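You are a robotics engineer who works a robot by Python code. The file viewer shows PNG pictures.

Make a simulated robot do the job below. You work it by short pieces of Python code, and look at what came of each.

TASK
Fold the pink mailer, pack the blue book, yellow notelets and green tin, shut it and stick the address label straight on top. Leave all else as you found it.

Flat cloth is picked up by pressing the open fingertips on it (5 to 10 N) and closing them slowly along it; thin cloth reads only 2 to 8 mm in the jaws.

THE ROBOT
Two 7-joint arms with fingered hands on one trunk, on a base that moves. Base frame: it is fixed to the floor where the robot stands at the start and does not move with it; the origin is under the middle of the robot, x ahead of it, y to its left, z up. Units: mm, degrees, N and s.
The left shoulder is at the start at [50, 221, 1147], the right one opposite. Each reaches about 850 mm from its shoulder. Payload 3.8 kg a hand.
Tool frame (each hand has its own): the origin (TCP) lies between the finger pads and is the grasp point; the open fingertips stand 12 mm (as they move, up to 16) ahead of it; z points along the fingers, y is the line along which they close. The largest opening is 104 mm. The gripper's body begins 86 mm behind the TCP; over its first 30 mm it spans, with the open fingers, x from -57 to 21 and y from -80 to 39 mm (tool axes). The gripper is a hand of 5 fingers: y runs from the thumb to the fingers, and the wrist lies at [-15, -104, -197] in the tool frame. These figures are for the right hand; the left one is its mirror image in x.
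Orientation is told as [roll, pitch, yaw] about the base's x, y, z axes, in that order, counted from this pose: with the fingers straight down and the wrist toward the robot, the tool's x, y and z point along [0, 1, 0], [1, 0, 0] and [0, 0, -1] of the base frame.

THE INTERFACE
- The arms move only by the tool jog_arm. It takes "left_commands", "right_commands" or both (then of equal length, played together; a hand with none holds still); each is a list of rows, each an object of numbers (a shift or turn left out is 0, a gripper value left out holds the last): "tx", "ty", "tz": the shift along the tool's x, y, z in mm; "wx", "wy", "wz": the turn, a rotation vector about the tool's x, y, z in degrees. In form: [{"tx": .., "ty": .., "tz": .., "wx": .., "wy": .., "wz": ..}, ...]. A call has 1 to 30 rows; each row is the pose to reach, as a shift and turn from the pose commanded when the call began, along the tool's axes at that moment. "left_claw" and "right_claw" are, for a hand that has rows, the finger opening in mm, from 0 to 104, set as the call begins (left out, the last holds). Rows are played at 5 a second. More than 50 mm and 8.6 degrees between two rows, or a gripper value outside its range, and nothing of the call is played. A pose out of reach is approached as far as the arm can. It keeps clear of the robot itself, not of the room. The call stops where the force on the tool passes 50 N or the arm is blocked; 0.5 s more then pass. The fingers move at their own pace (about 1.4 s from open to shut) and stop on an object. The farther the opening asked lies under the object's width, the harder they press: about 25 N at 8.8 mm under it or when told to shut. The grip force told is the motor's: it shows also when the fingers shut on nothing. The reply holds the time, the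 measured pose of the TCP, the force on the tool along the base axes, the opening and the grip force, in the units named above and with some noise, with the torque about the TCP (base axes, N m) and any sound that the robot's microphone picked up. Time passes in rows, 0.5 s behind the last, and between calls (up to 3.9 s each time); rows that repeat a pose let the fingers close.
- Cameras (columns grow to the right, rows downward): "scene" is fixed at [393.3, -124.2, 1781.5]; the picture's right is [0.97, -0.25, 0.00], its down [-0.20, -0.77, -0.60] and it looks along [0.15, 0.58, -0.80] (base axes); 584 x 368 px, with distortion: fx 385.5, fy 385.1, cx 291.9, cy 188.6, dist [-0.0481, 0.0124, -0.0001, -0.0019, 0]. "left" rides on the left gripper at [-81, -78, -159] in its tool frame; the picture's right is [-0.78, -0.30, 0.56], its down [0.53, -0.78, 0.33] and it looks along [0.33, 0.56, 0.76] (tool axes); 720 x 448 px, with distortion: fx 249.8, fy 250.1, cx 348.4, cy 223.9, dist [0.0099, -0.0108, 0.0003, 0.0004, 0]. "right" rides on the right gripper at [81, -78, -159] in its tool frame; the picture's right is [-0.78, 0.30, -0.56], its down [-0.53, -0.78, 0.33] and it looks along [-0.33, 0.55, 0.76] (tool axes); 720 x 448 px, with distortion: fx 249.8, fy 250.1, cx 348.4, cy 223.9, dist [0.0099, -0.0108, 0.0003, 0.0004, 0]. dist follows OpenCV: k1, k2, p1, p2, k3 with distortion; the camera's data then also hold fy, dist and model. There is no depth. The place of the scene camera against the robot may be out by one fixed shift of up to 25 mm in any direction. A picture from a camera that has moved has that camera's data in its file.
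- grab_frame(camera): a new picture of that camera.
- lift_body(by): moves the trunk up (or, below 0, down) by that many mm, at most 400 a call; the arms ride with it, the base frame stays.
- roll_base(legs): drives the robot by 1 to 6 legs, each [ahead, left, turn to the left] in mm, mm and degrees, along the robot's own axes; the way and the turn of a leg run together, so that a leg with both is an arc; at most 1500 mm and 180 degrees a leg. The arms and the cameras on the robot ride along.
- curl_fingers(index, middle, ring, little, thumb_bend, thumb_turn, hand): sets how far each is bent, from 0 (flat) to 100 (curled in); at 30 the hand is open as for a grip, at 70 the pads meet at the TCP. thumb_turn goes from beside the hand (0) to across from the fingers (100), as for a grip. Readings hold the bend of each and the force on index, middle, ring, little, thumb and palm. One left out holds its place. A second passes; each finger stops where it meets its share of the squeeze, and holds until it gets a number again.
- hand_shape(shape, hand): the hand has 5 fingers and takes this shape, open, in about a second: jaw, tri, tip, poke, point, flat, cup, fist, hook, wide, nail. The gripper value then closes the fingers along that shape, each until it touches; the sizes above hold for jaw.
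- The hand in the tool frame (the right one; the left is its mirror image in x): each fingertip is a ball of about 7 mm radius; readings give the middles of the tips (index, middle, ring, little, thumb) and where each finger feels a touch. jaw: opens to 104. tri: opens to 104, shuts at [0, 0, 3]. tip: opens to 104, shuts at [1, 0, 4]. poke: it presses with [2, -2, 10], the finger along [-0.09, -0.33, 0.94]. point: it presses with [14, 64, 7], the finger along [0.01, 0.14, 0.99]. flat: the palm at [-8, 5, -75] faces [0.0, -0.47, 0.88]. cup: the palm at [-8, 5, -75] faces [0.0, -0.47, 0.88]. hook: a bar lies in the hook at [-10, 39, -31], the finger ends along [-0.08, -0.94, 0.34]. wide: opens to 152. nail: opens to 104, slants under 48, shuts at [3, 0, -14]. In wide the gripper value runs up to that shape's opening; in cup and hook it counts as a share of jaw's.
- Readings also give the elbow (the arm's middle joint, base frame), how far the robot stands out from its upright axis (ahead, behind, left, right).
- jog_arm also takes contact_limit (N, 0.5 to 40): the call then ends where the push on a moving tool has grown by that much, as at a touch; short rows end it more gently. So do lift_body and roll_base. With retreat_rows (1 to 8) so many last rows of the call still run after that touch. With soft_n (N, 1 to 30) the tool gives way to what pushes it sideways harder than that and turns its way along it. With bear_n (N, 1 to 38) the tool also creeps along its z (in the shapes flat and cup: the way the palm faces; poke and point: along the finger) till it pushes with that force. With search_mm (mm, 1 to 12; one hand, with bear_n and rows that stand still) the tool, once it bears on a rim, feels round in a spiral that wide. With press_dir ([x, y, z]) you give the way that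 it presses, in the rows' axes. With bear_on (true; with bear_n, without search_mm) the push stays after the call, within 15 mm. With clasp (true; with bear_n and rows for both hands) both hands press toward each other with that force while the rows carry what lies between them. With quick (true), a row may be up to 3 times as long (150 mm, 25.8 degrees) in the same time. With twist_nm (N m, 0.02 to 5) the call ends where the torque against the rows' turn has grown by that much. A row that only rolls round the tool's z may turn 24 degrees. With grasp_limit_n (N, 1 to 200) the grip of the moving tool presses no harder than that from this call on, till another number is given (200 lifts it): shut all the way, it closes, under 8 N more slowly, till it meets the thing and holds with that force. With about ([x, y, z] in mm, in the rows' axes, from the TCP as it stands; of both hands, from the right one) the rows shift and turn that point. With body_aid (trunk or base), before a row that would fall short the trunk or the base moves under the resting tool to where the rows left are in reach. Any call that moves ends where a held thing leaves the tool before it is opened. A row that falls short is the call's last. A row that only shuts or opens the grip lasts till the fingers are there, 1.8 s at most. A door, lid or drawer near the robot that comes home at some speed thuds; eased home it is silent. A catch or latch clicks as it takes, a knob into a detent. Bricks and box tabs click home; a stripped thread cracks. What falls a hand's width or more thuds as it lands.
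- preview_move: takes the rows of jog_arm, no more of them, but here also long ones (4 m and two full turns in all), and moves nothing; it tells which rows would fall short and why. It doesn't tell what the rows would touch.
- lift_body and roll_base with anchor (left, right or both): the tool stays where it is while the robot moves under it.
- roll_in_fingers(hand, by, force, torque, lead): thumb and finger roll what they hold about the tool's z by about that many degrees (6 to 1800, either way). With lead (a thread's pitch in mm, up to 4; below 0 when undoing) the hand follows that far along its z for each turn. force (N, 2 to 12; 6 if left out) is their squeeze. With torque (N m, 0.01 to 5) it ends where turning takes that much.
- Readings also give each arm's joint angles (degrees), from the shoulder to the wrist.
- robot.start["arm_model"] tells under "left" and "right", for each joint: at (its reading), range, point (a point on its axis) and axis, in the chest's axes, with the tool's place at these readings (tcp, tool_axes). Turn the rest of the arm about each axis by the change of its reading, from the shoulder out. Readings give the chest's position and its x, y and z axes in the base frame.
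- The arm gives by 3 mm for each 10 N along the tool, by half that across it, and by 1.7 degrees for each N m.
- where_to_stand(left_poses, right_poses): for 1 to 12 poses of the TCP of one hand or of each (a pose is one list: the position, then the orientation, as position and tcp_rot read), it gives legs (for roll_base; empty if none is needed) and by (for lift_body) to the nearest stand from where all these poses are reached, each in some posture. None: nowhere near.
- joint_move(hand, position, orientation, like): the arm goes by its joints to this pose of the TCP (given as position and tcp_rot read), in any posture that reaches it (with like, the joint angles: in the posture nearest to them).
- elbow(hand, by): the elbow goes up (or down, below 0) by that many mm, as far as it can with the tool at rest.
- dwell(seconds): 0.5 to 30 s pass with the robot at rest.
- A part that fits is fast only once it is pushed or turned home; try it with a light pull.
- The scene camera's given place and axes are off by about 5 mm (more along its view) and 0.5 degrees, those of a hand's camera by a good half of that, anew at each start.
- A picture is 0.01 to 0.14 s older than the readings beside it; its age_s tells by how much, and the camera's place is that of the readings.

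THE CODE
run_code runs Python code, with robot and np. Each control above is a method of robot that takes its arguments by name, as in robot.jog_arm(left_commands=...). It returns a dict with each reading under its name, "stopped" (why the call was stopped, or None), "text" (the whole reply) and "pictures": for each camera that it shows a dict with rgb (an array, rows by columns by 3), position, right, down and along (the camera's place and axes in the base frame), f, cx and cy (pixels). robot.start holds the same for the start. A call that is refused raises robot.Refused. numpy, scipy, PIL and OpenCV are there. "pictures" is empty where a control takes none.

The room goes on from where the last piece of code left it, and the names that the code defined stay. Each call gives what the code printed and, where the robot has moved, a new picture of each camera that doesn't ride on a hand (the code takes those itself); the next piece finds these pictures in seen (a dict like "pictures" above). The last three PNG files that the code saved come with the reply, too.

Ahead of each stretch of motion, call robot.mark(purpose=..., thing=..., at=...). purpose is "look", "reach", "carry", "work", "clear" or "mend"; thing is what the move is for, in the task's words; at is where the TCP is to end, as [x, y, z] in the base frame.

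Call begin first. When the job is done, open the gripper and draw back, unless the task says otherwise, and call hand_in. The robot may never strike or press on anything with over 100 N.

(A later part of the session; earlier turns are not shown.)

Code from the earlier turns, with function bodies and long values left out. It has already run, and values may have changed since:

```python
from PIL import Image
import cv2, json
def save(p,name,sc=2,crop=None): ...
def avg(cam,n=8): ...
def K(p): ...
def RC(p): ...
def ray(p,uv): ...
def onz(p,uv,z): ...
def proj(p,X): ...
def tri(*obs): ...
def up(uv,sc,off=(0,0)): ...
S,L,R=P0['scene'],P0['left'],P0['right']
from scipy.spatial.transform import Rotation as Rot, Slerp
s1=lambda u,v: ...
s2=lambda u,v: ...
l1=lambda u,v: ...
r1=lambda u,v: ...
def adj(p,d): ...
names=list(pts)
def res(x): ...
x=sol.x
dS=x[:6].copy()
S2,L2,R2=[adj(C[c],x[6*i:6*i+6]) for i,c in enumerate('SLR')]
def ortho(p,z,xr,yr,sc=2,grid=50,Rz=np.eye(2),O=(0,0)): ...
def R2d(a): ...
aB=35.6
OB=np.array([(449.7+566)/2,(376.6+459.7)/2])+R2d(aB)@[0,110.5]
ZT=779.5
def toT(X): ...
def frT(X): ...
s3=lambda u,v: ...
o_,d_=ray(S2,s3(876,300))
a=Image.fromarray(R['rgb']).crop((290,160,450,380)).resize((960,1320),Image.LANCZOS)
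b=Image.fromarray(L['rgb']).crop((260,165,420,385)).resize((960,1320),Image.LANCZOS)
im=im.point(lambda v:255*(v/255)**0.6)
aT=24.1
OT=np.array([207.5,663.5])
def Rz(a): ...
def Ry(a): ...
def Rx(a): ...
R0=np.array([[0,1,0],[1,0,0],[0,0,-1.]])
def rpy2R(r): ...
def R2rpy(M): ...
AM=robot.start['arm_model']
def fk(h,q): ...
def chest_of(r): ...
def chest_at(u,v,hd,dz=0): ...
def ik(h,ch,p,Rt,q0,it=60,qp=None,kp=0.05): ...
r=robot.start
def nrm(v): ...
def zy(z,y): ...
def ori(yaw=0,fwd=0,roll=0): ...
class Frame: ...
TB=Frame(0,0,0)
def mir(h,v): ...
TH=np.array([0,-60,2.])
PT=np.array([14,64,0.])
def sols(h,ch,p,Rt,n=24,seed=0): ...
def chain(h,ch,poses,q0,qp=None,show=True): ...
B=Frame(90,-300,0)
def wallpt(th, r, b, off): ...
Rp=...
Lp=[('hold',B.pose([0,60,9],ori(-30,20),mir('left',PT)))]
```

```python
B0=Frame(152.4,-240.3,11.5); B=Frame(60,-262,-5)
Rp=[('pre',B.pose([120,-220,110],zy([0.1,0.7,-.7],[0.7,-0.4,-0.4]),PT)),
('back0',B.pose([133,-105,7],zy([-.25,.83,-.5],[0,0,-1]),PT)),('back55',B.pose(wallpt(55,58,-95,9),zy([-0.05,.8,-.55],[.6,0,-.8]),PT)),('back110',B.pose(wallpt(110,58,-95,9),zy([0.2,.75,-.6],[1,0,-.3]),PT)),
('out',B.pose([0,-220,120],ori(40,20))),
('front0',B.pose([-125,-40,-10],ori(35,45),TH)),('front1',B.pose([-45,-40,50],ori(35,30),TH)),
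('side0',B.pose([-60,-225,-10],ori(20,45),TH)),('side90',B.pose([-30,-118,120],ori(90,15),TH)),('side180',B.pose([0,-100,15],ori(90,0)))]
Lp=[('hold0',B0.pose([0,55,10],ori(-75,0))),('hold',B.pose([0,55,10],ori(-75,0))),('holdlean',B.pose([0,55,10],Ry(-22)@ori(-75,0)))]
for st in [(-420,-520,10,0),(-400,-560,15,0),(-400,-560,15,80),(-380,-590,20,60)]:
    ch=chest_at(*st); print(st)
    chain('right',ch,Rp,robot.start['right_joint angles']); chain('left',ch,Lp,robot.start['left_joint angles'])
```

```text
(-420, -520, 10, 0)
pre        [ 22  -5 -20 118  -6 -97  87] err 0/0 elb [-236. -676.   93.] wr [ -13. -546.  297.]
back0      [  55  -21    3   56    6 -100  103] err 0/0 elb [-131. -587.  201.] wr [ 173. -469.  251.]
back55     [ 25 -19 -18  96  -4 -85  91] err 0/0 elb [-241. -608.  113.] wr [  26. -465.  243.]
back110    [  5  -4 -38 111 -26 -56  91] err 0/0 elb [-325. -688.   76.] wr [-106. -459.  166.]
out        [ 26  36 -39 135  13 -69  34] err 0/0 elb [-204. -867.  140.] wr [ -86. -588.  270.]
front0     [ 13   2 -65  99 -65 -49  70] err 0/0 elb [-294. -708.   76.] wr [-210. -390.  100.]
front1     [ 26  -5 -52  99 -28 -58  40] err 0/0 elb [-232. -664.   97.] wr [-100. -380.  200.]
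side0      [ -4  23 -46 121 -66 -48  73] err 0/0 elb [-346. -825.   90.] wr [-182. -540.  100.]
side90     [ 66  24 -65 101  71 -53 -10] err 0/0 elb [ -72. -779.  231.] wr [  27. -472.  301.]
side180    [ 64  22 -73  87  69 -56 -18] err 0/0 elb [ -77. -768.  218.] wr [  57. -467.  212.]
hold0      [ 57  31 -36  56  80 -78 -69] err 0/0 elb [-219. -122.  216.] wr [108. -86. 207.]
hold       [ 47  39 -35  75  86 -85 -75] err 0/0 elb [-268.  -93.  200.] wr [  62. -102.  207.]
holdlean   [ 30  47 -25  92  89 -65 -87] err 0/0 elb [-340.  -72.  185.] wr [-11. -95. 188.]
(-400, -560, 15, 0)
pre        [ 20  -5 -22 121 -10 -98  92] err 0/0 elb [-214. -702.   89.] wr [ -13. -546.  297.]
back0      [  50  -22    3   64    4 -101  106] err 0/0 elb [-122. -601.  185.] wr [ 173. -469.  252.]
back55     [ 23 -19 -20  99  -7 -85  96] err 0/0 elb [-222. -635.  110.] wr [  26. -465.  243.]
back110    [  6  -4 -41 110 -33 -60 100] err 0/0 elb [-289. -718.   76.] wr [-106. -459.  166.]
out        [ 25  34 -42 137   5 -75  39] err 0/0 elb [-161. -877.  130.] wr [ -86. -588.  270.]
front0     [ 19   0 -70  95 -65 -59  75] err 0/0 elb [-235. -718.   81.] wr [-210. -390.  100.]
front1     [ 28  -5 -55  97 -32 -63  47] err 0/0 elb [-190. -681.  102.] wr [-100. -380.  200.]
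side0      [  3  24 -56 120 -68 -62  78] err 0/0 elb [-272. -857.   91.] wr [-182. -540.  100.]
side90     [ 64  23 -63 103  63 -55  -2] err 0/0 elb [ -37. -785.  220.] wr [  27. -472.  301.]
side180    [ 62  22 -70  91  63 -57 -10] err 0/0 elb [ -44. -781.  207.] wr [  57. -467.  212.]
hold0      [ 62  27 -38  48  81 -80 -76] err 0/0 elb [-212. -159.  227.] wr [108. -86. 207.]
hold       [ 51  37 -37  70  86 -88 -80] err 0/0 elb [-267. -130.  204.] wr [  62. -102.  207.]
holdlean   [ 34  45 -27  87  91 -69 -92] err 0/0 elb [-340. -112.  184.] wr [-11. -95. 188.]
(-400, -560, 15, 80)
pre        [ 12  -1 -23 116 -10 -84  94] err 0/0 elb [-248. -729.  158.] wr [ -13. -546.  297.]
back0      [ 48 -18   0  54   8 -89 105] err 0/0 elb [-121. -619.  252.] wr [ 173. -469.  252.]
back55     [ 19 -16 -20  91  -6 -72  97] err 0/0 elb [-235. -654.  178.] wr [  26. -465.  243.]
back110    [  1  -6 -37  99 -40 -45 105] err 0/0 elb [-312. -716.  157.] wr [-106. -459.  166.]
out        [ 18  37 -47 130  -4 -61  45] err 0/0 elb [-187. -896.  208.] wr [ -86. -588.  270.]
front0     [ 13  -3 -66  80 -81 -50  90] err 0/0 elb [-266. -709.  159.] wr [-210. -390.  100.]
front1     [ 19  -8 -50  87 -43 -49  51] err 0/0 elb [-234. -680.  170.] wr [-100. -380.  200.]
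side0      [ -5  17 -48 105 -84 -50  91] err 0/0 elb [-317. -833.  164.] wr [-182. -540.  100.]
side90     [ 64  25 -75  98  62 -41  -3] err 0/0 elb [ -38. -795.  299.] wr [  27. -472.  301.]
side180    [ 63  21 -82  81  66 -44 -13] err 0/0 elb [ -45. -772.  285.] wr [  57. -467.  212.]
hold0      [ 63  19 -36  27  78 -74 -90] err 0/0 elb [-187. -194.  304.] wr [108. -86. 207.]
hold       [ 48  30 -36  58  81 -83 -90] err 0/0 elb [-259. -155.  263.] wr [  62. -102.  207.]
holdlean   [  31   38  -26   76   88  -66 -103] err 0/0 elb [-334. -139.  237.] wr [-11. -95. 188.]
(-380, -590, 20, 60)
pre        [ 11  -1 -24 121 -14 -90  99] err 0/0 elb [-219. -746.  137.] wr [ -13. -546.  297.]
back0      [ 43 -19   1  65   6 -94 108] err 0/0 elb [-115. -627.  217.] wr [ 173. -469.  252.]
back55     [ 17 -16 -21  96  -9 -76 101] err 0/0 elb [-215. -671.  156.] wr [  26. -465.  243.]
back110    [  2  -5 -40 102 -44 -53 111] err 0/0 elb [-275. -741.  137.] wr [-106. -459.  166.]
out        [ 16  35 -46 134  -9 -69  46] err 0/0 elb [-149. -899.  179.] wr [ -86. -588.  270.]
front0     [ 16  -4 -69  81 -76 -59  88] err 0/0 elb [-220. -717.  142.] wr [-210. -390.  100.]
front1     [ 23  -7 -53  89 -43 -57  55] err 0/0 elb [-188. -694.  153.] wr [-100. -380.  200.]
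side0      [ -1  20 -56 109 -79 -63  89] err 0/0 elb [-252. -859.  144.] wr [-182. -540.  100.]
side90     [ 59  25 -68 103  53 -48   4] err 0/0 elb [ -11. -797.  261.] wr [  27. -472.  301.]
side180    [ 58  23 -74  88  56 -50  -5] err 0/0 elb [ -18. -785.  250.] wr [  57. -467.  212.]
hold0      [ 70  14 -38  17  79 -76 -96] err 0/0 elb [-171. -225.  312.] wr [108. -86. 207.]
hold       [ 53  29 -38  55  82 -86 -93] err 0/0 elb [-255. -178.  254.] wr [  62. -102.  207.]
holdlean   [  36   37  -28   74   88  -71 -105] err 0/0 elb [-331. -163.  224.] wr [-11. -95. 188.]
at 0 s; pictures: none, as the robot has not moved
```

```python
r=robot.grab_frame(camera='scene'); print(r.keys()); print(r['text'][:600])
def onplane(p,uv,pt,n):
    o,d=ray(p,uv); return o+d*((np.array(pt)-o)@n)/(d@n)
for v in (-865,-880,-900): print(v,TB.inv(onplane(R2,up((1000,258),2),TB.p([0,v,0]),TB.R[:,1])).round(), TB.inv(onplane(S2,s3(1655,797),TB.p([0,v,0]),TB.R[:,1])).round(),TB.inv(onplane(R2,up((487,716),2),TB.p([0,v,0]),TB.R[:,1])).round())
print(robot.preview_move(left_commands=[{'ty':100,'tx':-100}]))
```

```text
dict_keys(['stopped', 'text', 'taken', 'pictures'])
taken
-865 [ 141. -865.  293.] [ 388. -865.  381.] [-141. -865. -723.]
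-880 [ 152. -880.  289.] [ 511. -880.  243.] [-147. -880. -788.]
-900 [ 166. -900.  282.] [ 676. -900.   59.] [-156. -900. -875.]
{'stopped': None, 'text': 'left hand would fall short: row 1 (row 1: joint 4 at its end (1 is at the shoulder); short by 130.0 mm and 0.0 degrees; another posture of the arm reaches the last pose; with body_aid the robot looks for a place from which the rows are in reach)\nleft fingertips at the last pose, as now bent (base frame): [[436.0, 317.0, 964.0], [437.0, 334.0, 963.0], [438.0, 351.0, 967.0], [435.0, 366.0, 986.0], [319.0, 323.0, 966.0]]', 'left hand would fall short': 'row 1 (row 1: joint 4 at its end (1 is at the shoulder); short by 130.0 mm and 0.0 degrees; another posture of the arm reaches the last pose; with body_aid the robot looks for a place from which the rows are in reach)', 'left fingertips at the last pose, as now bent (base frame)': [[436.0, 317.0, 964.0], [437.0, 334.0, 963.0], [438.0, 351.0, 967.0], [435.0, 366.0, 986.0], [319.0, 323.0, 966.0]], 'pictures': {}}
at 0 s; pictures: scene
```

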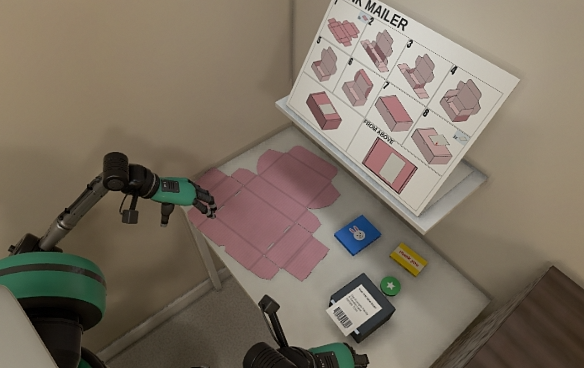

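```python
ST=dict(robot.start); CMD={}; LOG=[]
def meas(h): return np.array(ST[h+'_position'],float),rpy2R(ST[h+'_tcp_rot'])
for h in ['left','right']: CMD[h]=meas(h)
def upd(r,quiet=False):
    ST.update({k:v for k,v in r.items() if k not in('pictures',)}); LOG.append({k:v for k,v in r.items() if k!='pictures'})
    if r.get('stopped'): print('STOPPED:',r['stopped'])
    known=('t:','left_','right_','trunk travel','robot x','stands out','chest ')
    for ln in r['text'].split('\n'):
        if ln and not ln.startswith(known): print('  >',ln[:400])
    return r
def tips(h,F=None):
    p,Rm=meas(h); X=p+np.array(ST[h+'_fingertips'])@Rm.T
    return X if F is None else F.inv(X)
def stat(F=None,hs=('left','right')):
    F=F or B
    print('t',ST['t'],'base',ST['robot x, y, heading'],'chest',ST['chest position'])
    for h in hs:
        p,Rm=meas(h); t=tips(h,F)
        print(h,'tcp',F.inv(p).round(1),'rpy',R2rpy(F.R.T@Rm).round(1),'F',(np.array(ST[h+'_force'])@F.R).round(1),'gap',ST[h+'_finger_gap'],ST[h+'_shape'],'ff',ST[h+'_finger forces'])
        print('   idx',t[0].round(1),'thumb',t[4].round(1),'q',np.round(ST[h+'_joint angles']).astype(int),'elbT',TB.inv(ST[h+'_elbow']).round())
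def angd(A,Bm): return np.degrees(np.linalg.norm(Rot.from_matrix(A@Bm.T).as_rotvec()))
def dense(start,wps,v,w,smooth):
    ps=[start]+list(wps); out=[start]
    for (p0,Ra),(p1,Rb) in zip(ps,ps[1:]):
        n=max(1,int(np.ceil(20*max(np.linalg.norm(p1-p0)/v,angd(Ra,Rb)/w)))); sl=Slerp([0,1],Rot.from_matrix([Ra,Rb]))
        ts=np.linspace(0,1,n+1)[1:]; Ms=sl(ts).as_matrix()
        out+=[(p0*(1-t)+p1*t,M) for t,M in zip(ts,Ms)]
    return out
def sample(d,n,ease):
    s=np.linspace(0,1,n+1)[1:]
    if ease: s=(1-ease)*s+ease*(3*s*s-2*s**3)
    return [d[int(round(t*(len(d)-1)))] for t in s]
def torows(base,poses):
    p0,Ra=base; rows=[]
    for p,Rm in poses:
        t=Ra.T@(p-p0); w=Rot.from_matrix(Ra.T@Rm).as_rotvec(degrees=True)
        rows.append(dict(zip(['tx','ty','tz','wx','wy','wz'],[round(float(z),3) for z in np.r_[t,w]])))
    return rows
def plan(left=None,right=None,v=35,w=6,ease=.5,n=None):
    D={h:dense(CMD[h],wp,v,w,0) for h,wp in (('left',left),('right',right)) if wp}
    n=n or max(int(np.ceil((len(d)-1)/20)) for d in D.values())
    return {h:sample(d,n,ease) for h,d in D.items()}
def predict(PL,show=True,ch=None):
    ch=ch or chest_of(ST); out={}
    for h,ps in PL.items():
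        q=np.array(ST[h+'_joint angles']); me=0; E=[];W=[];Q=[]
        for p,Rm in ps:
            q,e,pp=ik(h,ch,p,Rm,q,12); me=max(me,*e); E.append(TB.inv(pp[3])); W.append(TB.inv(pp[5])); Q.append(q)
        E=np.array(E);W=np.array(W); out[h]=(Q,E,W)
        if show: print('pred',h,len(ps),'rows; err %.1f'%me,'q',q.round().astype(int),'elb',E[-1].round(),'elb v',E[:,1].min().round(),E[:,1].max().round(),'wr v max',W[:,1].max().round(),'wr',W[-1].round())
    return out
def preview(PL):
    n=len(next(iter(PL.values()))); idx=np.unique(np.linspace(0,n-1,min(n,30)).round().astype(int))
    r=robot.preview_move(**{h+'_commands':torows(CMD[h],[ps[i] for i in idx]) for h,ps in PL.items()})
    tx=[l for l in r['text'].split('\n') if 'fingertips' not in l]; print('preview:',tx); return not any('fall short' in l and 'would' in l and 'no row' not in l for l in tx)
def play(PL,hold=0,**kw):
    PL={h:list(ps)+[ps[-1]]*hold for h,ps in PL.items()}; n=len(next(iter(PL.values()))); k=int(np.ceil(n/30)); cuts=np.linspace(0,n,k+1).round().astype(int)
    for i,j in zip(cuts,cuts[1:]):
        r=upd(robot.jog_arm(**{h+'_commands':torows(CMD[h],ps[i:j]) for h,ps in PL.items()},**kw))
        for h,ps in PL.items():
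            m=meas(h); f=np.linalg.norm(ST[h+'_force'])
            if r['stopped'] or 'bear_n' in kw or 'soft_n' in kw: CMD[h]=m
            else:
                CMD[h]=ps[j-1]; d=np.linalg.norm(m[0]-CMD[h][0]); a=angd(m[1],CMD[h][1])
                if d>1.5 or a>1: print(f'  {h} off {d:.1f} mm {a:.1f} deg, force {f:.1f}')
                if f<2.5 and (d>1.5 or a>1): CMD[h]=m
        if r['stopped']: break
    return r
def go(left=None,right=None,v=35,w=6,ease=.5,n=None,hold=0,**kw): return play(plan(left,right,v,w,ease,n),hold,**kw)
def resync():
    for h in ['left','right']: CMD[h]=meas(h)
def mark(purpose,thing,at): robot.mark(purpose=purpose,thing=thing,at=[round(float(z),1) for z in at])
def drive_to(u,v,hd,**kw):
    x0,y0,a0=ST['robot x, y, heading']; d=R2d(-a0)@(frT([u,v])-[x0,y0]); da=aT+hd-a0
    print('leg',d.round(),round(da,1)); r=upd(robot.roll_base(legs=[[float(d[0]),float(d[1]),float(da)]],**kw)); resync(); return r
def shot(cam,n=3):
    p=avg(cam,n); return adj(p,dS) if cam=='scene' else p
wp=[(np.array([385,385,962.]),ori(-15)),(np.array([455,285,950.]),ori(-45))]
PL=plan(left=wp); predict(PL); preview(PL)
```

```text
pred left 9 rows; err 0.0 q [-11 100  15 118 108 -46 -20] elb [-165.  -97.  411.] elb v -108.0 -79.0 wr v max -202.0 wr [  48. -344.  368.]
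preview: ['every row is in reach']
at 0 s; pictures: scene
```

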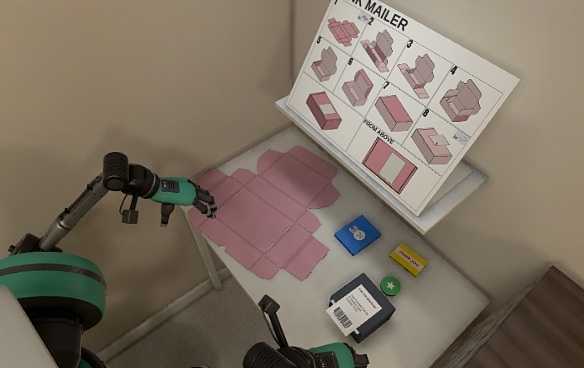

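```python
for yaw,pp in [(-10,[480,290,930]),(-25,[480,290,930]),(0,[480,290,930])]:
    wp=[(np.array([395,385,950.]),ori(yaw/3)),(np.array(pp,float),ori(yaw))]
    PL=plan(left=wp); o=predict(PL); print(frT(o['left'][1][-1]).round())
wp=[(np.array([395,385,950.]),ori(-3)),(np.array([490,290,930.]),ori(-12))]
PL=plan(left=wp); predict(PL)
if preview(PL):
    mark('reach','pink mailer',wp[-1][0]); play(PL); stat(TB); print(ST['left_elbow'],ST['stands out'])
    L1=shot('left'); save(L1,'l.png',2)
```

```text
pred left 8 rows; err 0.0 q [-16 109  14 124  72 -41  44] elb [-151. -116.  447.] elb v -116.0 -80.0 wr v max -205.0 wr [  18. -381.  348.]
[117. 496. 447.]
pred left 8 rows; err 0.0 q [-15 108  13 120  90 -36  14] elb [-153. -113.  443.] elb v -113.0 -80.0 wr v max -204.0 wr [  39. -363.  348.]
[114. 498. 443.]
pred left 8 rows; err 0.0 q [-19 111  17 126  65 -47  60] elb [-145. -123.  453.] elb v -123.0 -80.0 wr v max -206.0 wr [   7. -396.  348.]
[125. 492. 453.]
pred left 8 rows; err 0.0 q [-19 110  17 121  76 -39  40] elb [-144. -123.  452.] elb v -123.0 -80.0 wr v max -206.0 wr [  30. -383.  348.]
preview: ['every row is in reach']
  > left joints allow a turn about the tool's z of: [190.0, -140.0]
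  left off 2.3 mm 0.2 deg, force 0.8
t 2.2 base [-4.9, 1.3, 0.3] chest [11.5, 0.4, 1149.5]
left tcp [ 104.2 -456.   152.5] rpy [ -0.1   0.2 -36.2] F [ 0.6 -0.5 -0.2] gap 103.8 jaw ff [0.1, 0.0, 0.0, 0.0, 0.1, 0.1]
   idx [ 147.2 -495.1  149.7] thumb [  56.4 -420.2  150.5] q [-20 108  19 121  76 -41  38] elbT [-144. -119.  442.]
right tcp [  -1.7 -716.4  212.5] rpy [ -0.1   0.  -24.1] F [0.1 0.9 0. ] gap 103.6 jaw ff [0.1, 0.0, 0.0, 0.0, 0.0, 0.0]
   idx [  53.5 -734.1  209.6] thumb [ -55.3 -692.3  210.7] q [  54    1  -38  109    7 -116   41] elbT [-293. -822.  178.]
[124.9, 496.7, 1221.9] [576.0, 316.0, 572.0, 290.0]
at 2 s; pictures: scene, l.png
```

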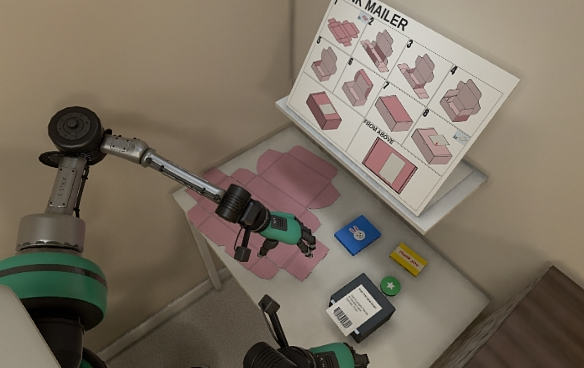

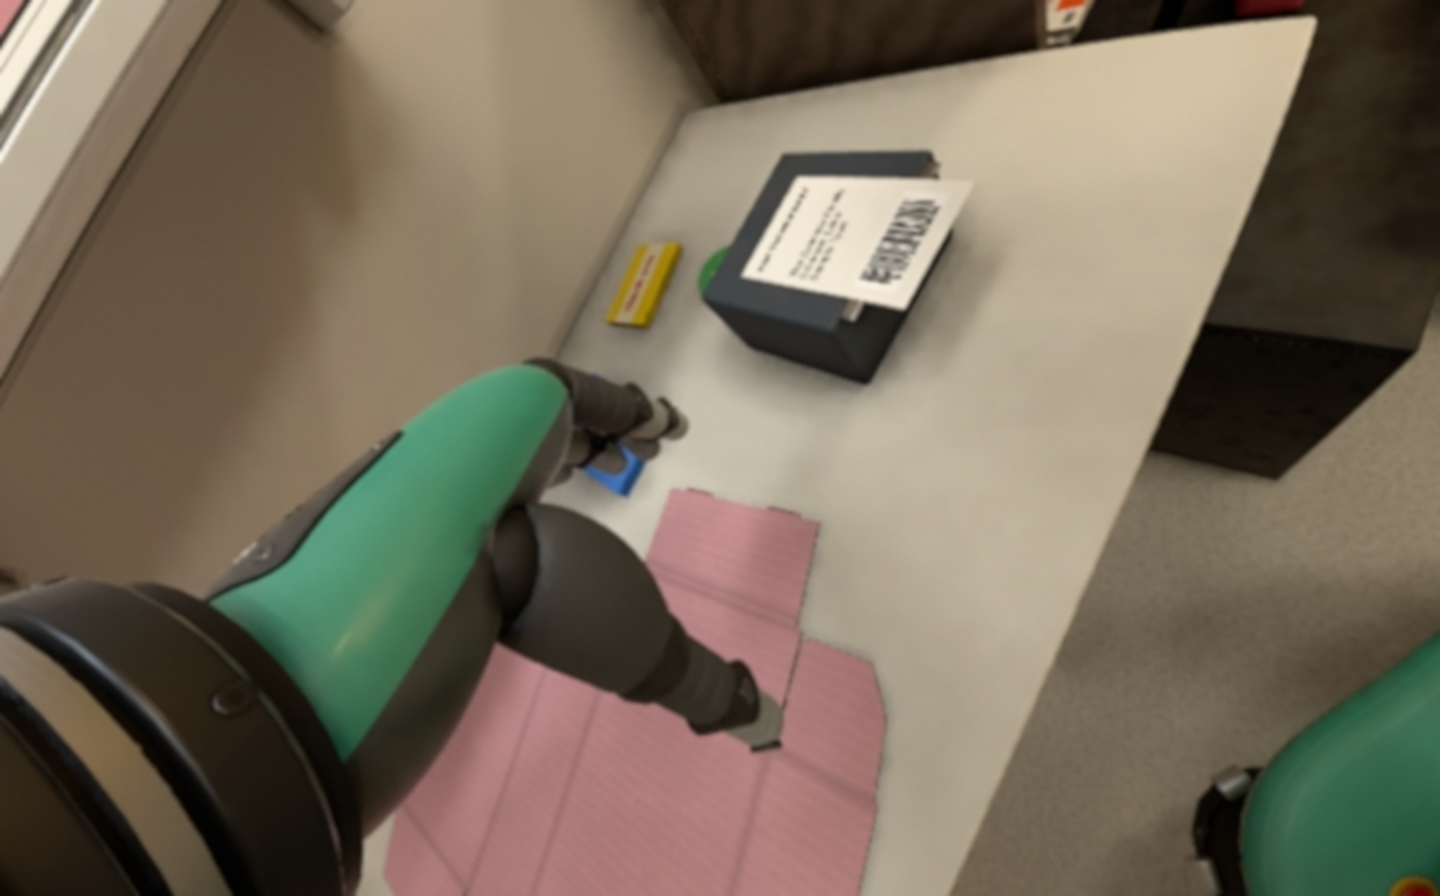

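```python
mark('reach','pink mailer',meas('left')[0])
upd(robot.elbow(hand='left',by=-290)); resync(); stat(TB); print(ST['left_elbow'],ST['stands out'])
```

```text
> left hand out of reach, approached as far as the arm can: row 1
t 3.9 base [-4.9, 1.3, 0.3] chest [9.8, 0.5, 1151.2]
left tcp [ 104.5 -456.3  152.5] rpy [ -0.1   0.1 -36.2] F [ 0.3 -0.   0.2] gap 103.8 jaw ff [0.0, 0.0, 0.1, 0.1, 0.1, 0.1]
   idx [ 147.4 -495.5  149.8] thumb [  56.7 -420.5  150.4] q [-62  98  67 121  71 -53  34] elbT [-146. -106.  378.]
right tcp [  -1.5 -716.8  212. ] rpy [ -0.    0.1 -24.1] F [-0.2  0.3  0.1] gap 103.6 jaw ff [0.0, 0.1, 0.0, 0.0, 0.0, 0.1]
   idx [  53.6 -734.5  209. ] thumb [ -55.1 -692.7  210.3] q [  53    1  -38  109    6 -115   41] elbT [-297. -822.  176.]
[117.4, 507.3, 1157.5] [576.0, 316.0, 576.0, 290.0]
at 4 s; pictures: scene
```

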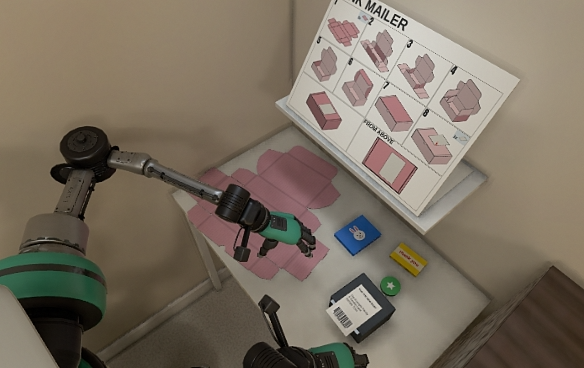

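```python
def jpath(h,q0,q1,ch=None,n=10):
    ch=ch or chest_of(ST)
    for t in np.linspace(0,1,n+1):
        q=np.array(q0)*(1-t)+np.array(q1)*t; p,Rm,ps,_=fk(h,q); P_=ps@ch[1].T+ch[0]
        print(round(t,1),'tcp',TB.inv(ch[1]@p+ch[0]).round(),'wr',TB.inv(P_[5]).round(),'elb',TB.inv(P_[3]).round())
ch=chest_of(ST)
tp=np.array([500,280,930.]); tR=ori(-50)
for qp in ([20,45,-10,115,50,-90,-30],[25,30,-5,115,40,-100,-20]):
    q,e,ps=ik('left',ch,tp,tR,qp,60); print(q.round(),e,ps[3].round())
    jpath('left',ST['left_joint angles'],q)
```

```text
[ 32.  40.  -0. 106.  68. -94. -30.] (np.float64(3.153158371278086e-06), np.float64(0.0)) [167. 411. 955.]
0.0 tcp [ 104. -455.  152.] wr [  29. -382.  349.] elb [-148. -105.  377.]
0.1 tcp [ 125. -398.  163.] wr [  39. -343.  362.] elb [-171.  -89.  371.]
0.2 tcp [ 134. -349.  168.] wr [  44. -307.  368.] elb [-192.  -77.  355.]
0.3 tcp [ 135. -313.  166.] wr [  47. -276.  368.] elb [-209.  -71.  333.]
0.4 tcp [ 131. -291.  157.] wr [  49. -254.  362.] elb [-219.  -72.  305.]
0.5 tcp [ 126. -287.  145.] wr [  53. -242.  352.] elb [-223.  -79.  274.]
0.6 tcp [ 122. -299.  133.] wr [  59. -243.  340.] elb [-218.  -94.  244.]
0.7 tcp [ 119. -327.  124.] wr [  68. -256.  330.] elb [-207. -116.  217.]
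0.8 tcp [ 117. -367.  123.] wr [  79. -282.  327.] elb [-189. -143.  194.]
0.9 tcp [ 115. -416.  132.] wr [  89. -319.  332.] elb [-166. -177.  180.]
1.0 tcp [ 110. -469.  151.] wr [  96. -365.  348.] elb [-140. -214.  175.]
[  33.   31.    6.  106.   60. -102.  -34.] (np.float64(3.1596552100820605e-06), np.float64(0.0)) [180. 373. 931.]
0.0 tcp [ 104. -455.  152.] wr [  29. -382.  349.] elb [-148. -105.  377.]
0.1 tcp [ 128. -389.  166.] wr [  39. -337.  364.] elb [-175.  -87.  368.]
0.2 tcp [ 138. -332.  173.] wr [  43. -296.  372.] elb [-199.  -74.  350.]
0.3 tcp [ 137. -290.  170.] wr [  44. -261.  371.] elb [-218.  -69.  322.]
0.4 tcp [ 132. -264.  159.] wr [  45. -236.  363.] elb [-230.  -72.  290.]
0.5 tcp [ 125. -259.  143.] wr [  48. -224.  350.] elb [-234.  -83.  254.]
0.6 tcp [ 119. -274.  127.] wr [  54. -225.  335.] elb [-229. -103.  220.]
0.7 tcp [ 117. -306.  116.] wr [  64. -241.  324.] elb [-216. -132.  189.]
0.8 tcp [ 116. -353.  115.] wr [  77. -271.  320.] elb [-196. -167.  166.]
0.9 tcp [ 115. -409.  126.] wr [  89. -313.  327.] elb [-171. -209.  153.]
1.0 tcp [ 110. -469.  151.] wr [  96. -365.  348.] elb [-144. -254.  151.]
at 4 s; pictures: none, as the robot has not moved
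```

```python
mark('mend','pink mailer',meas('left')[0]+TB.R@[35,-45,0])
drive_to(-425,-566,-23.8); stat(TB); print(ST['stands out'])
ch=chest_of(ST)
x0,y0,a0=ST['robot x, y, heading']
tp=np.r_[np.array([x0,y0])+R2d(a0)@[500,270],930.]; tR=ori(-50+a0)
q,e,ps=ik('left',ch,tp,tR,[25,30,-5,115,40,-100,-20],60); print(q.round(),e,ps[3].round()); jpath('left',ST['left_joint angles'],q)
```

```text
leg [ 55. -28.] 0.0
t 5.1 base [55.4, -27.1, 0.0] chest [64.9, -26.7, 1152.0]
left tcp [ 142.9 -501.5  152.1] rpy [ -0.1   0.  -36.1] F [-0.7  0.3 -0.2] gap 103.8 jaw ff [0.0, 0.1, 0.1, 0.1, 0.0, 0.1]
   idx [ 185.9 -540.5  149.5] thumb [  95.1 -465.7  149.9] q [-62  98  66 121  71 -53  34] elbT [-109. -154.  377.]
right tcp [  37.2 -763.5  212.8] rpy [ -0.1  -0.1 -24. ] F [ 1.   0.4 -0.3] gap 103.6 jaw ff [0.0, 0.0, 0.1, 0.0, 0.0, 0.1]
   idx [  92.4 -781.2  210. ] thumb [ -16.5 -739.5  210.9] q [  53    1  -38  109    6 -115   40] elbT [-254. -870.  173.]
[573.0, 361.0, 577.0, 317.0]
[  33.   30.    5.  106.   59. -102.  -33.] (np.float64(1.558472989658208e-06), np.float64(0.0)) [236. 341. 930.]
0.0 tcp [ 143. -503.  154.] wr [  68. -429.  352.] elb [-109. -152.  378.]
0.1 tcp [ 167. -436.  168.] wr [  77. -384.  366.] elb [-136. -133.  369.]
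0.2 tcp [ 176. -379.  173.] wr [  81. -343.  372.] elb [-161. -121.  350.]
0.3 tcp [ 176. -337.  170.] wr [  82. -309.  371.] elb [-180. -116.  322.]
0.4 tcp [ 169. -313.  157.] wr [  83. -284.  362.] elb [-193. -119.  288.]
0.5 tcp [ 162. -309.  141.] wr [  86. -273.  348.] elb [-196. -131.  253.]
0.6 tcp [ 157. -325.  125.] wr [  92. -275.  333.] elb [-191. -152.  218.]
0.7 tcp [ 154. -359.  114.] wr [ 102. -293.  321.] elb [-177. -181.  187.]
0.8 tcp [ 153. -407.  113.] wr [ 114. -325.  318.] elb [-157. -217.  164.]
0.9 tcp [ 151. -464.  125.] wr [ 125. -368.  326.] elb [-132. -259.  151.]
1.0 tcp [ 146. -526.  151.] wr [ 132. -421.  348.] elb [-105. -306.  150.]
at 5 s; pictures: scene
```

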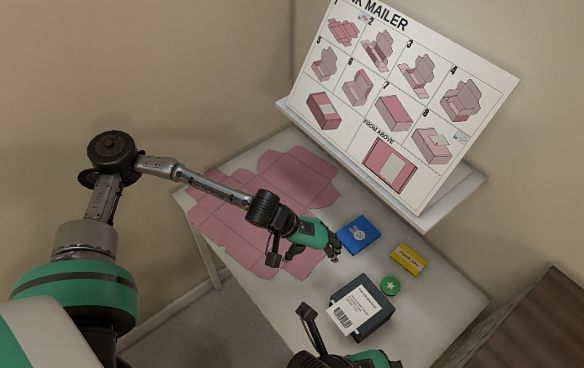

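```python
mark('mend','pink mailer',tp)
upd(robot.joint_move(hand='left',position=[float(z) for z in tp],orientation=[float(z) for z in R2rpy(tR)],like=[float(z) for z in q])); resync(); stat(TB); print(ST['stands out'])
if ST['left_elbow'][1]-ST['robot x, y, heading'][1]<420 and not ST['stopped']:
    mark('reach','pink mailer',TB.p([25,-180,150]))
    drive_to(-410,-545,12); stat(TB); print(ST['stands out'],ST['chest axes'])
    L1=shot('left'); R1=shot('right'); save(L1,'l.png',2); save(R1,'r.png',2)
```

```text
t 9.1 base [55.7, -27.3, 0.0] chest [66.7, -27.7, 1151.6]
left tcp [ 145.8 -526.8  150.7] rpy [  0.    0.3 -74.2] F [ 0.   0.  -0.2] gap 103.8 jaw ff [0.0, 0.0, 0.0, 0.0, 0.0, 0.1]
   idx [ 155.5 -584.1  147.8] thumb [ 130.2 -469.2  148.8] q [ 33  49  -8 107  75 -86 -26] elbT [ -96. -231.  202.]
right tcp [  38.  -765.   211.6] rpy [ -0.    0.1 -24.1] F [-0.7 -0.7 -0.2] gap 103.6 jaw ff [0.0, 0.1, 0.1, 0.0, 0.0, 0.0]
   idx [  93.2 -782.8  208.6] thumb [ -15.6 -740.9  209.9] q [  53    0  -38  109    6 -115   40] elbT [-254. -870.  173.]
[580.0, 361.0, 515.0, 317.0]
at 9 s; pictures: scene
```

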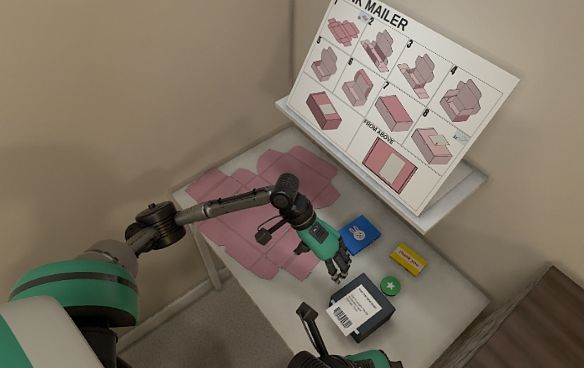

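```python
ch=chest_of(ST); p,Rm=meas('left')
def swivel(h,q,dz,ch=None):
    ch=ch or chest_of(ST); t,Rm,ps,_=fk(h,q); p=ch[1]@t+ch[0]; Rt=ch[1]@Rm; z0=(ch[1]@ps[3])[2]; q=np.array(q,float)
    for i in range(200):
        t,Rm,ps,ax=fk(h,q); J=np.r_[np.cross(ax,t-ps).T/300,ax.T]; nvec=np.linalg.svd(J)[2][-1]
        g=(ch[1]@sum(np.cross(ax[k],ps[3]-ps[k])*nvec[k] for k in range(3)))[2]; e=z0+dz-(ch[1]@ps[3])[2]
        if abs(e)<1: break
        q=q+np.degrees(nvec*np.clip(e/g,-.03,.03)); q,_,_=ik(h,ch,p,Rt,q,5)
    return q
for dz in (0,-50):
  ql=swivel('left',ST['left_joint angles'],dz); print(ql.round())
  for st in [(-410,-545,12),(-400,-555,14)]:
    c2=chest_at(*st); print(st,TB.inv(c2[1]@fk('left',ql)[2][3]+c2[0]).round()); chain('left',c2,Lp,ql)
chain('right',chest_at(-400,-555,14),Rp,ST['right_joint angles']);
```

```text
[ 33.  49.  -8. 107.  75. -86. -26.]
(-410, -545, 12) [-340.  -81.  204.]
hold0      [ 57  27 -27  53  73 -82 -74] err 0/0 elb [-214. -155.  210.] wr [108. -86. 207.]
hold       [ 45  34 -26  73  79 -91 -79] err 0/0 elb [-266. -131.  185.] wr [  62. -102.  207.]
holdlean   [ 28  40 -16  89  83 -74 -91] err 0/0 elb [-339. -118.  161.] wr [-11. -95. 188.]
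(-400, -555, 14) [-346.  -89.  204.]
hold0      [ 58  26 -28  51  73 -83 -75] err 0/0 elb [-212. -163.  212.] wr [108. -86. 207.]
hold       [ 46  34 -27  72  79 -92 -80] err 0/0 elb [-265. -139.  186.] wr [  62. -102.  207.]
holdlean   [ 29  39 -17  88  84 -75 -92] err 0/0 elb [-338. -128.  161.] wr [-11. -95. 188.]
[  33.   32.    4.  107.   61. -100.  -31.]
(-410, -545, 12) [-308. -137.  155.]
hold0      [ 54  21 -15  53  61 -88 -76] err 0/0 elb [-208. -176.  197.] wr [108. -86. 207.]
hold       [ 42  26 -14  73  67 -99 -81] err 0/0 elb [-259. -162.  163.] wr [  62. -102.  207.]
holdlean   [ 25  28  -3  89  72 -84 -93] err 0/0 elb [-328. -161.  129.] wr [-11. -95. 188.]
(-400, -555, 14) [-312. -144.  155.]
hold0      [ 55  20 -16  51  61 -88 -77] err 0/0 elb [-206. -183.  199.] wr [108. -86. 207.]
hold       [ 43  26 -15  72  67 -99 -82] err 0/0 elb [-258. -169.  164.] wr [  62. -102.  207.]
holdlean   [ 26  28  -4  88  72 -85 -94] err 0/0 elb [-327. -169.  130.] wr [-11. -95. 188.]
pre        [ 20  -6 -22 121 -10 -98  91] err 0/0 elb [-219. -697.   89.] wr [ -13. -546.  297.]
back0      [  50  -23    3   63    3 -101  106] err 0/0 elb [-123. -598.  187.] wr [ 173. -469.  252.]
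back55     [ 23 -19 -20  99  -7 -85  96] err 0/0 elb [-224. -633.  110.] wr [  26. -465.  243.]
back110    [  6  -4 -41 110 -33 -60  99] err 0/0 elb [-291. -716.   76.] wr [-106. -459.  166.]
out        [ 25  34 -43 137   6 -74  39] err 0/0 elb [-165. -877.  132.] wr [ -86. -588.  270.]
front0     [ 18   1 -71  96 -65 -58  75] err 0/0 elb [-240. -718.   81.] wr [-210. -390.  100.]
front1     [ 28  -5 -55  97 -32 -63  47] err 0/0 elb [-193. -680.  101.] wr [-100. -380.  200.]
side0      [  3  25 -56 120 -68 -61  78] err 0/0 elb [-278. -855.   91.] wr [-182. -540.  100.]
side90     [ 64  23 -64 103  63 -54  -3] err 0/0 elb [ -39. -785.  222.] wr [  27. -472.  301.]
side180    [ 62  22 -71  90  63 -57 -11] err 0/0 elb [ -46. -780.  209.] wr [  57. -467.  212.]
at 9 s; pictures: none, as the robot has not moved
```

```python
print('low cabinet',[TB.inv(tri((L1,up(a,2)),(R2,up(b,2)))[0]).round() for a,b in [((1412,352),(560,741)),((1278,477),(487,716))]])
mark('reach','pink mailer',TB.p([25,-200,150]))
upd(robot.elbow(hand='left',by=-40)); resync(); print(ST['left_elbow'])
if ST['left_elbow'][1]-ST['robot x, y, heading'][1]<415:
    drive_to(-402,-550,13); stat(TB); print(ST['stands out'],ST['chest axes'])
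    L1=shot('left'); R1=shot('right'); save(L1,'l.png',2); save(R1,'r.png',2)
```

```text
low cabinet [array([-150., -880., -369.]), array([-145., -870., -749.])]
[227.1, 370.2, 944.9]
leg [ 9. 25.] 37.1
t 12.2 base [56.2, 1.1, 38.1] chest [65.4, 5.1, 1152.0]
left tcp [   9.9 -163.   150. ] rpy [ -0.   -0.2 -36.3] F [-0.2 -1.  -1. ] gap 103.8 jaw ff [0.0, 0.0, 0.1, 0.1, 0.0, 0.1]
   idx [  52.8 -202.3  147.6] thumb [ -37.8 -127.1  147.6] q [ 32  37   0 107  66 -96 -30] elbT [-338. -119.  167.]
right tcp [  72.7 -418.   212.5] rpy [-0.1  0.  13.9] F [0.5 0.9 0.4] gap 103.6 jaw ff [0.0, 0.0, 0.1, 0.0, 0.0, 0.0]
   idx [ 127.1 -398.1  209.6] thumb [  15.6 -432.1  210.7] q [  53    0  -38  109    6 -115   40] elbT [ -93. -678.  176.]
[580.0, 362.0, 469.0, 355.0] [[0.78, 0.6096, -0.1416], [-0.6158, 0.7879, -0.0001], [0.1115, 0.0872, 0.9899]]
at 12 s; pictures: scene, l.png, r.png
```

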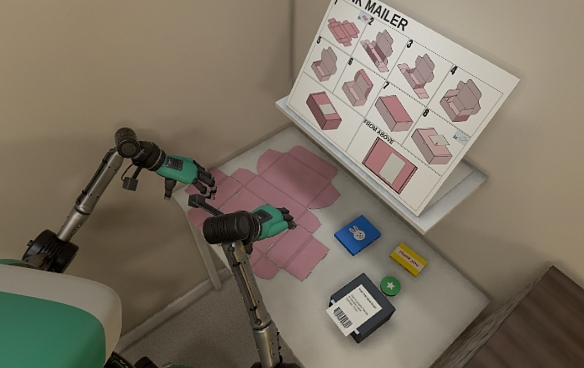

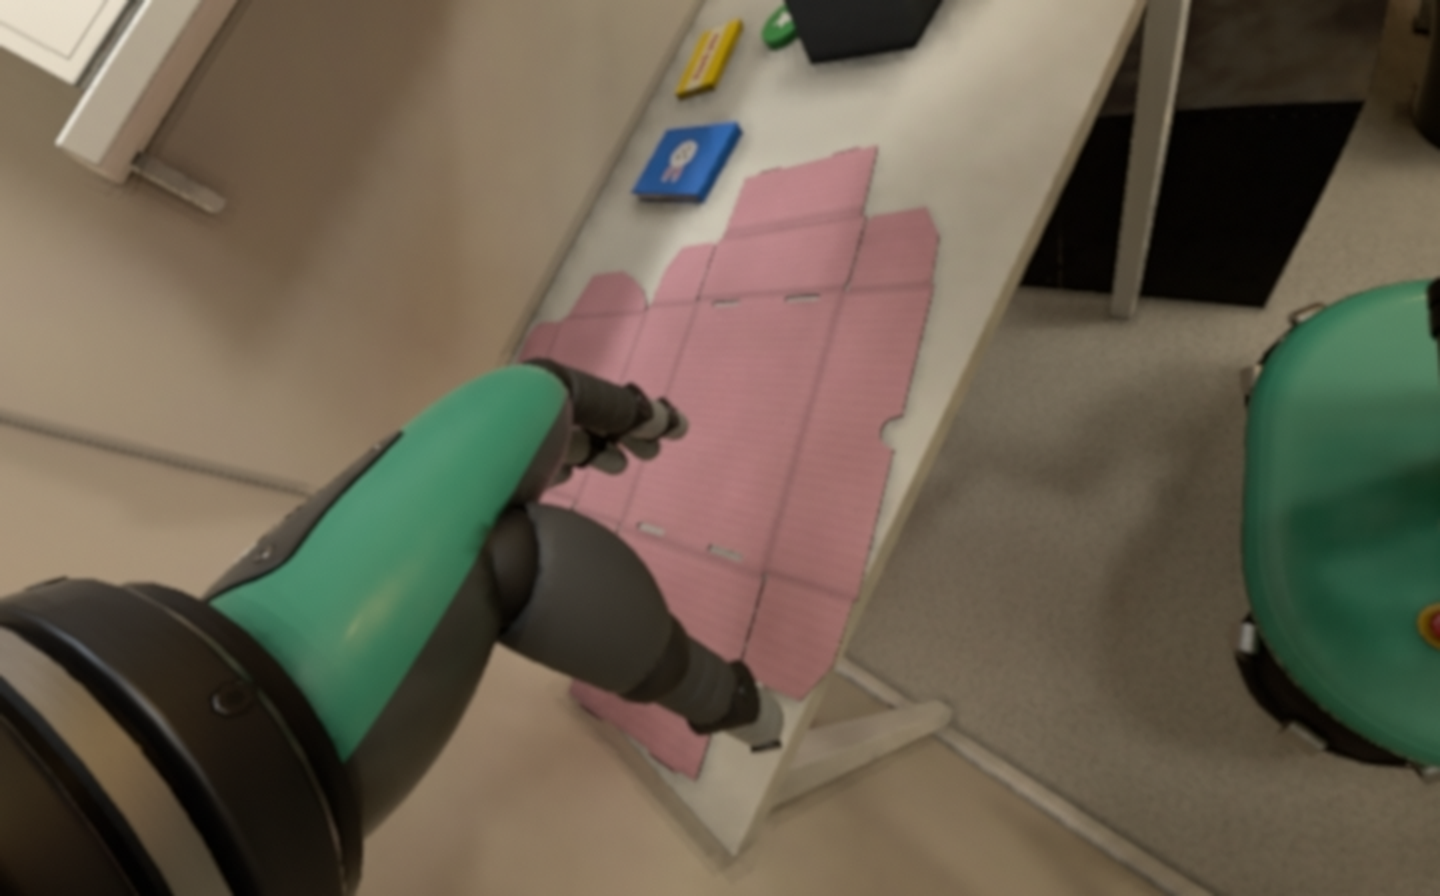

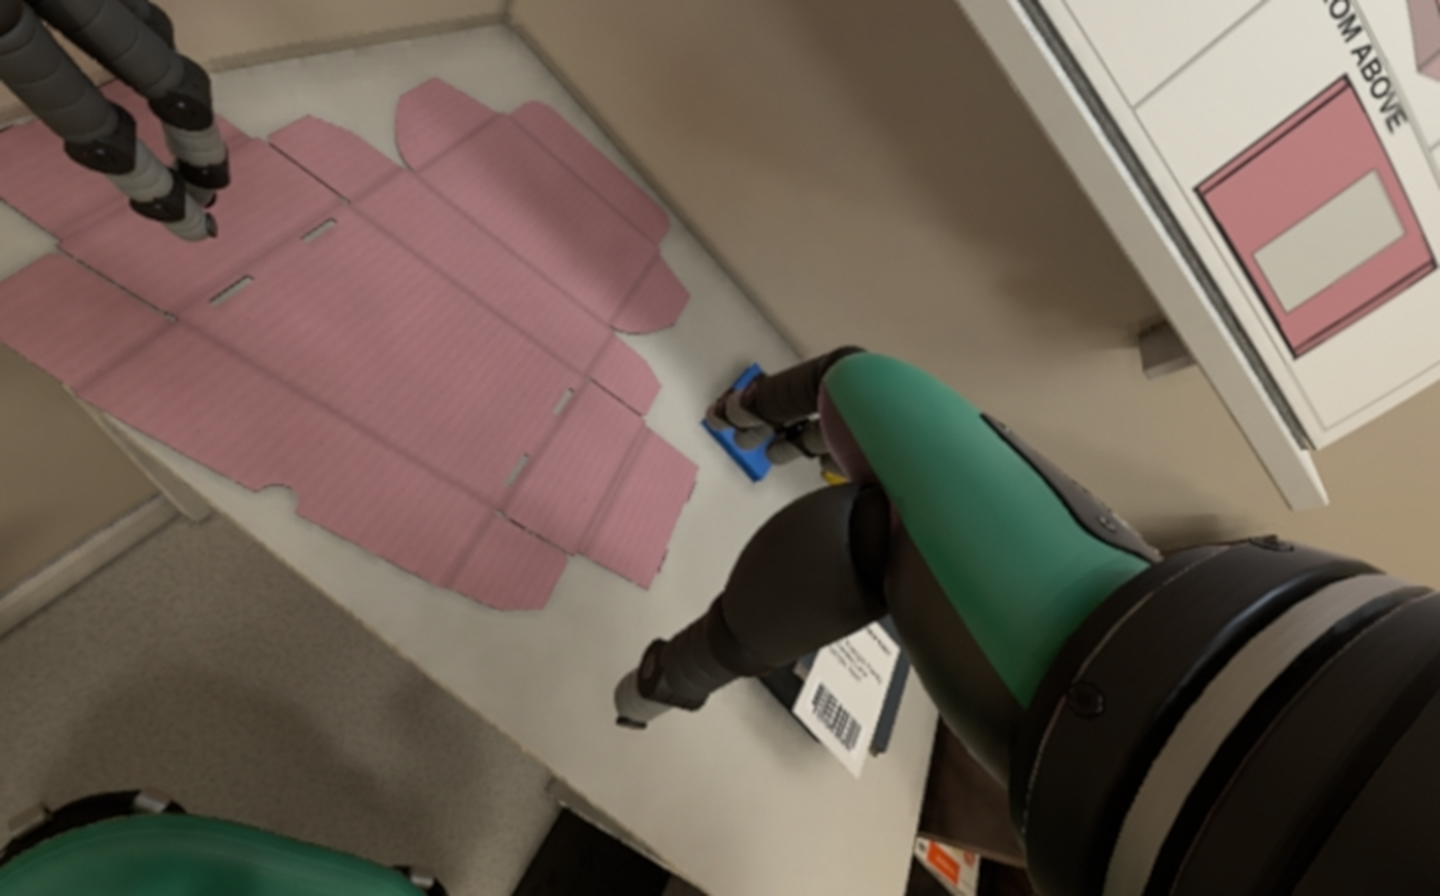

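```python
a=Image.fromarray(R1['rgb']).crop((55,65,125,130)).resize((980,910),Image.BICUBIC); b=Image.fromarray(R1['rgb']).crop((295,310,365,375)).resize((980,910),Image.BICUBIC)
im=Image.new('RGB',(1960,910)); im.paste(a,(0,0)); im.paste(b,(980,0)); im=im.point(lambda v:255*(v/255)**0.7); im.save('f.png')
def orthoF(p,F,h,ar,br,sc=3,grid=20): return ortho(p,ZT+h,ar,br,sc,grid,F.R[:2,:2],F.o[:2])
Image.fromarray(orthoF(R1,B0,2,(-150,340),(-260,260))).save('o.png')
Image.fromarray(orthoF(L1,B0,2,(-150,340),(-260,260))).save('o2.png')
```

```text
at 12 s; pictures: f.png, o.png, o2.png
```

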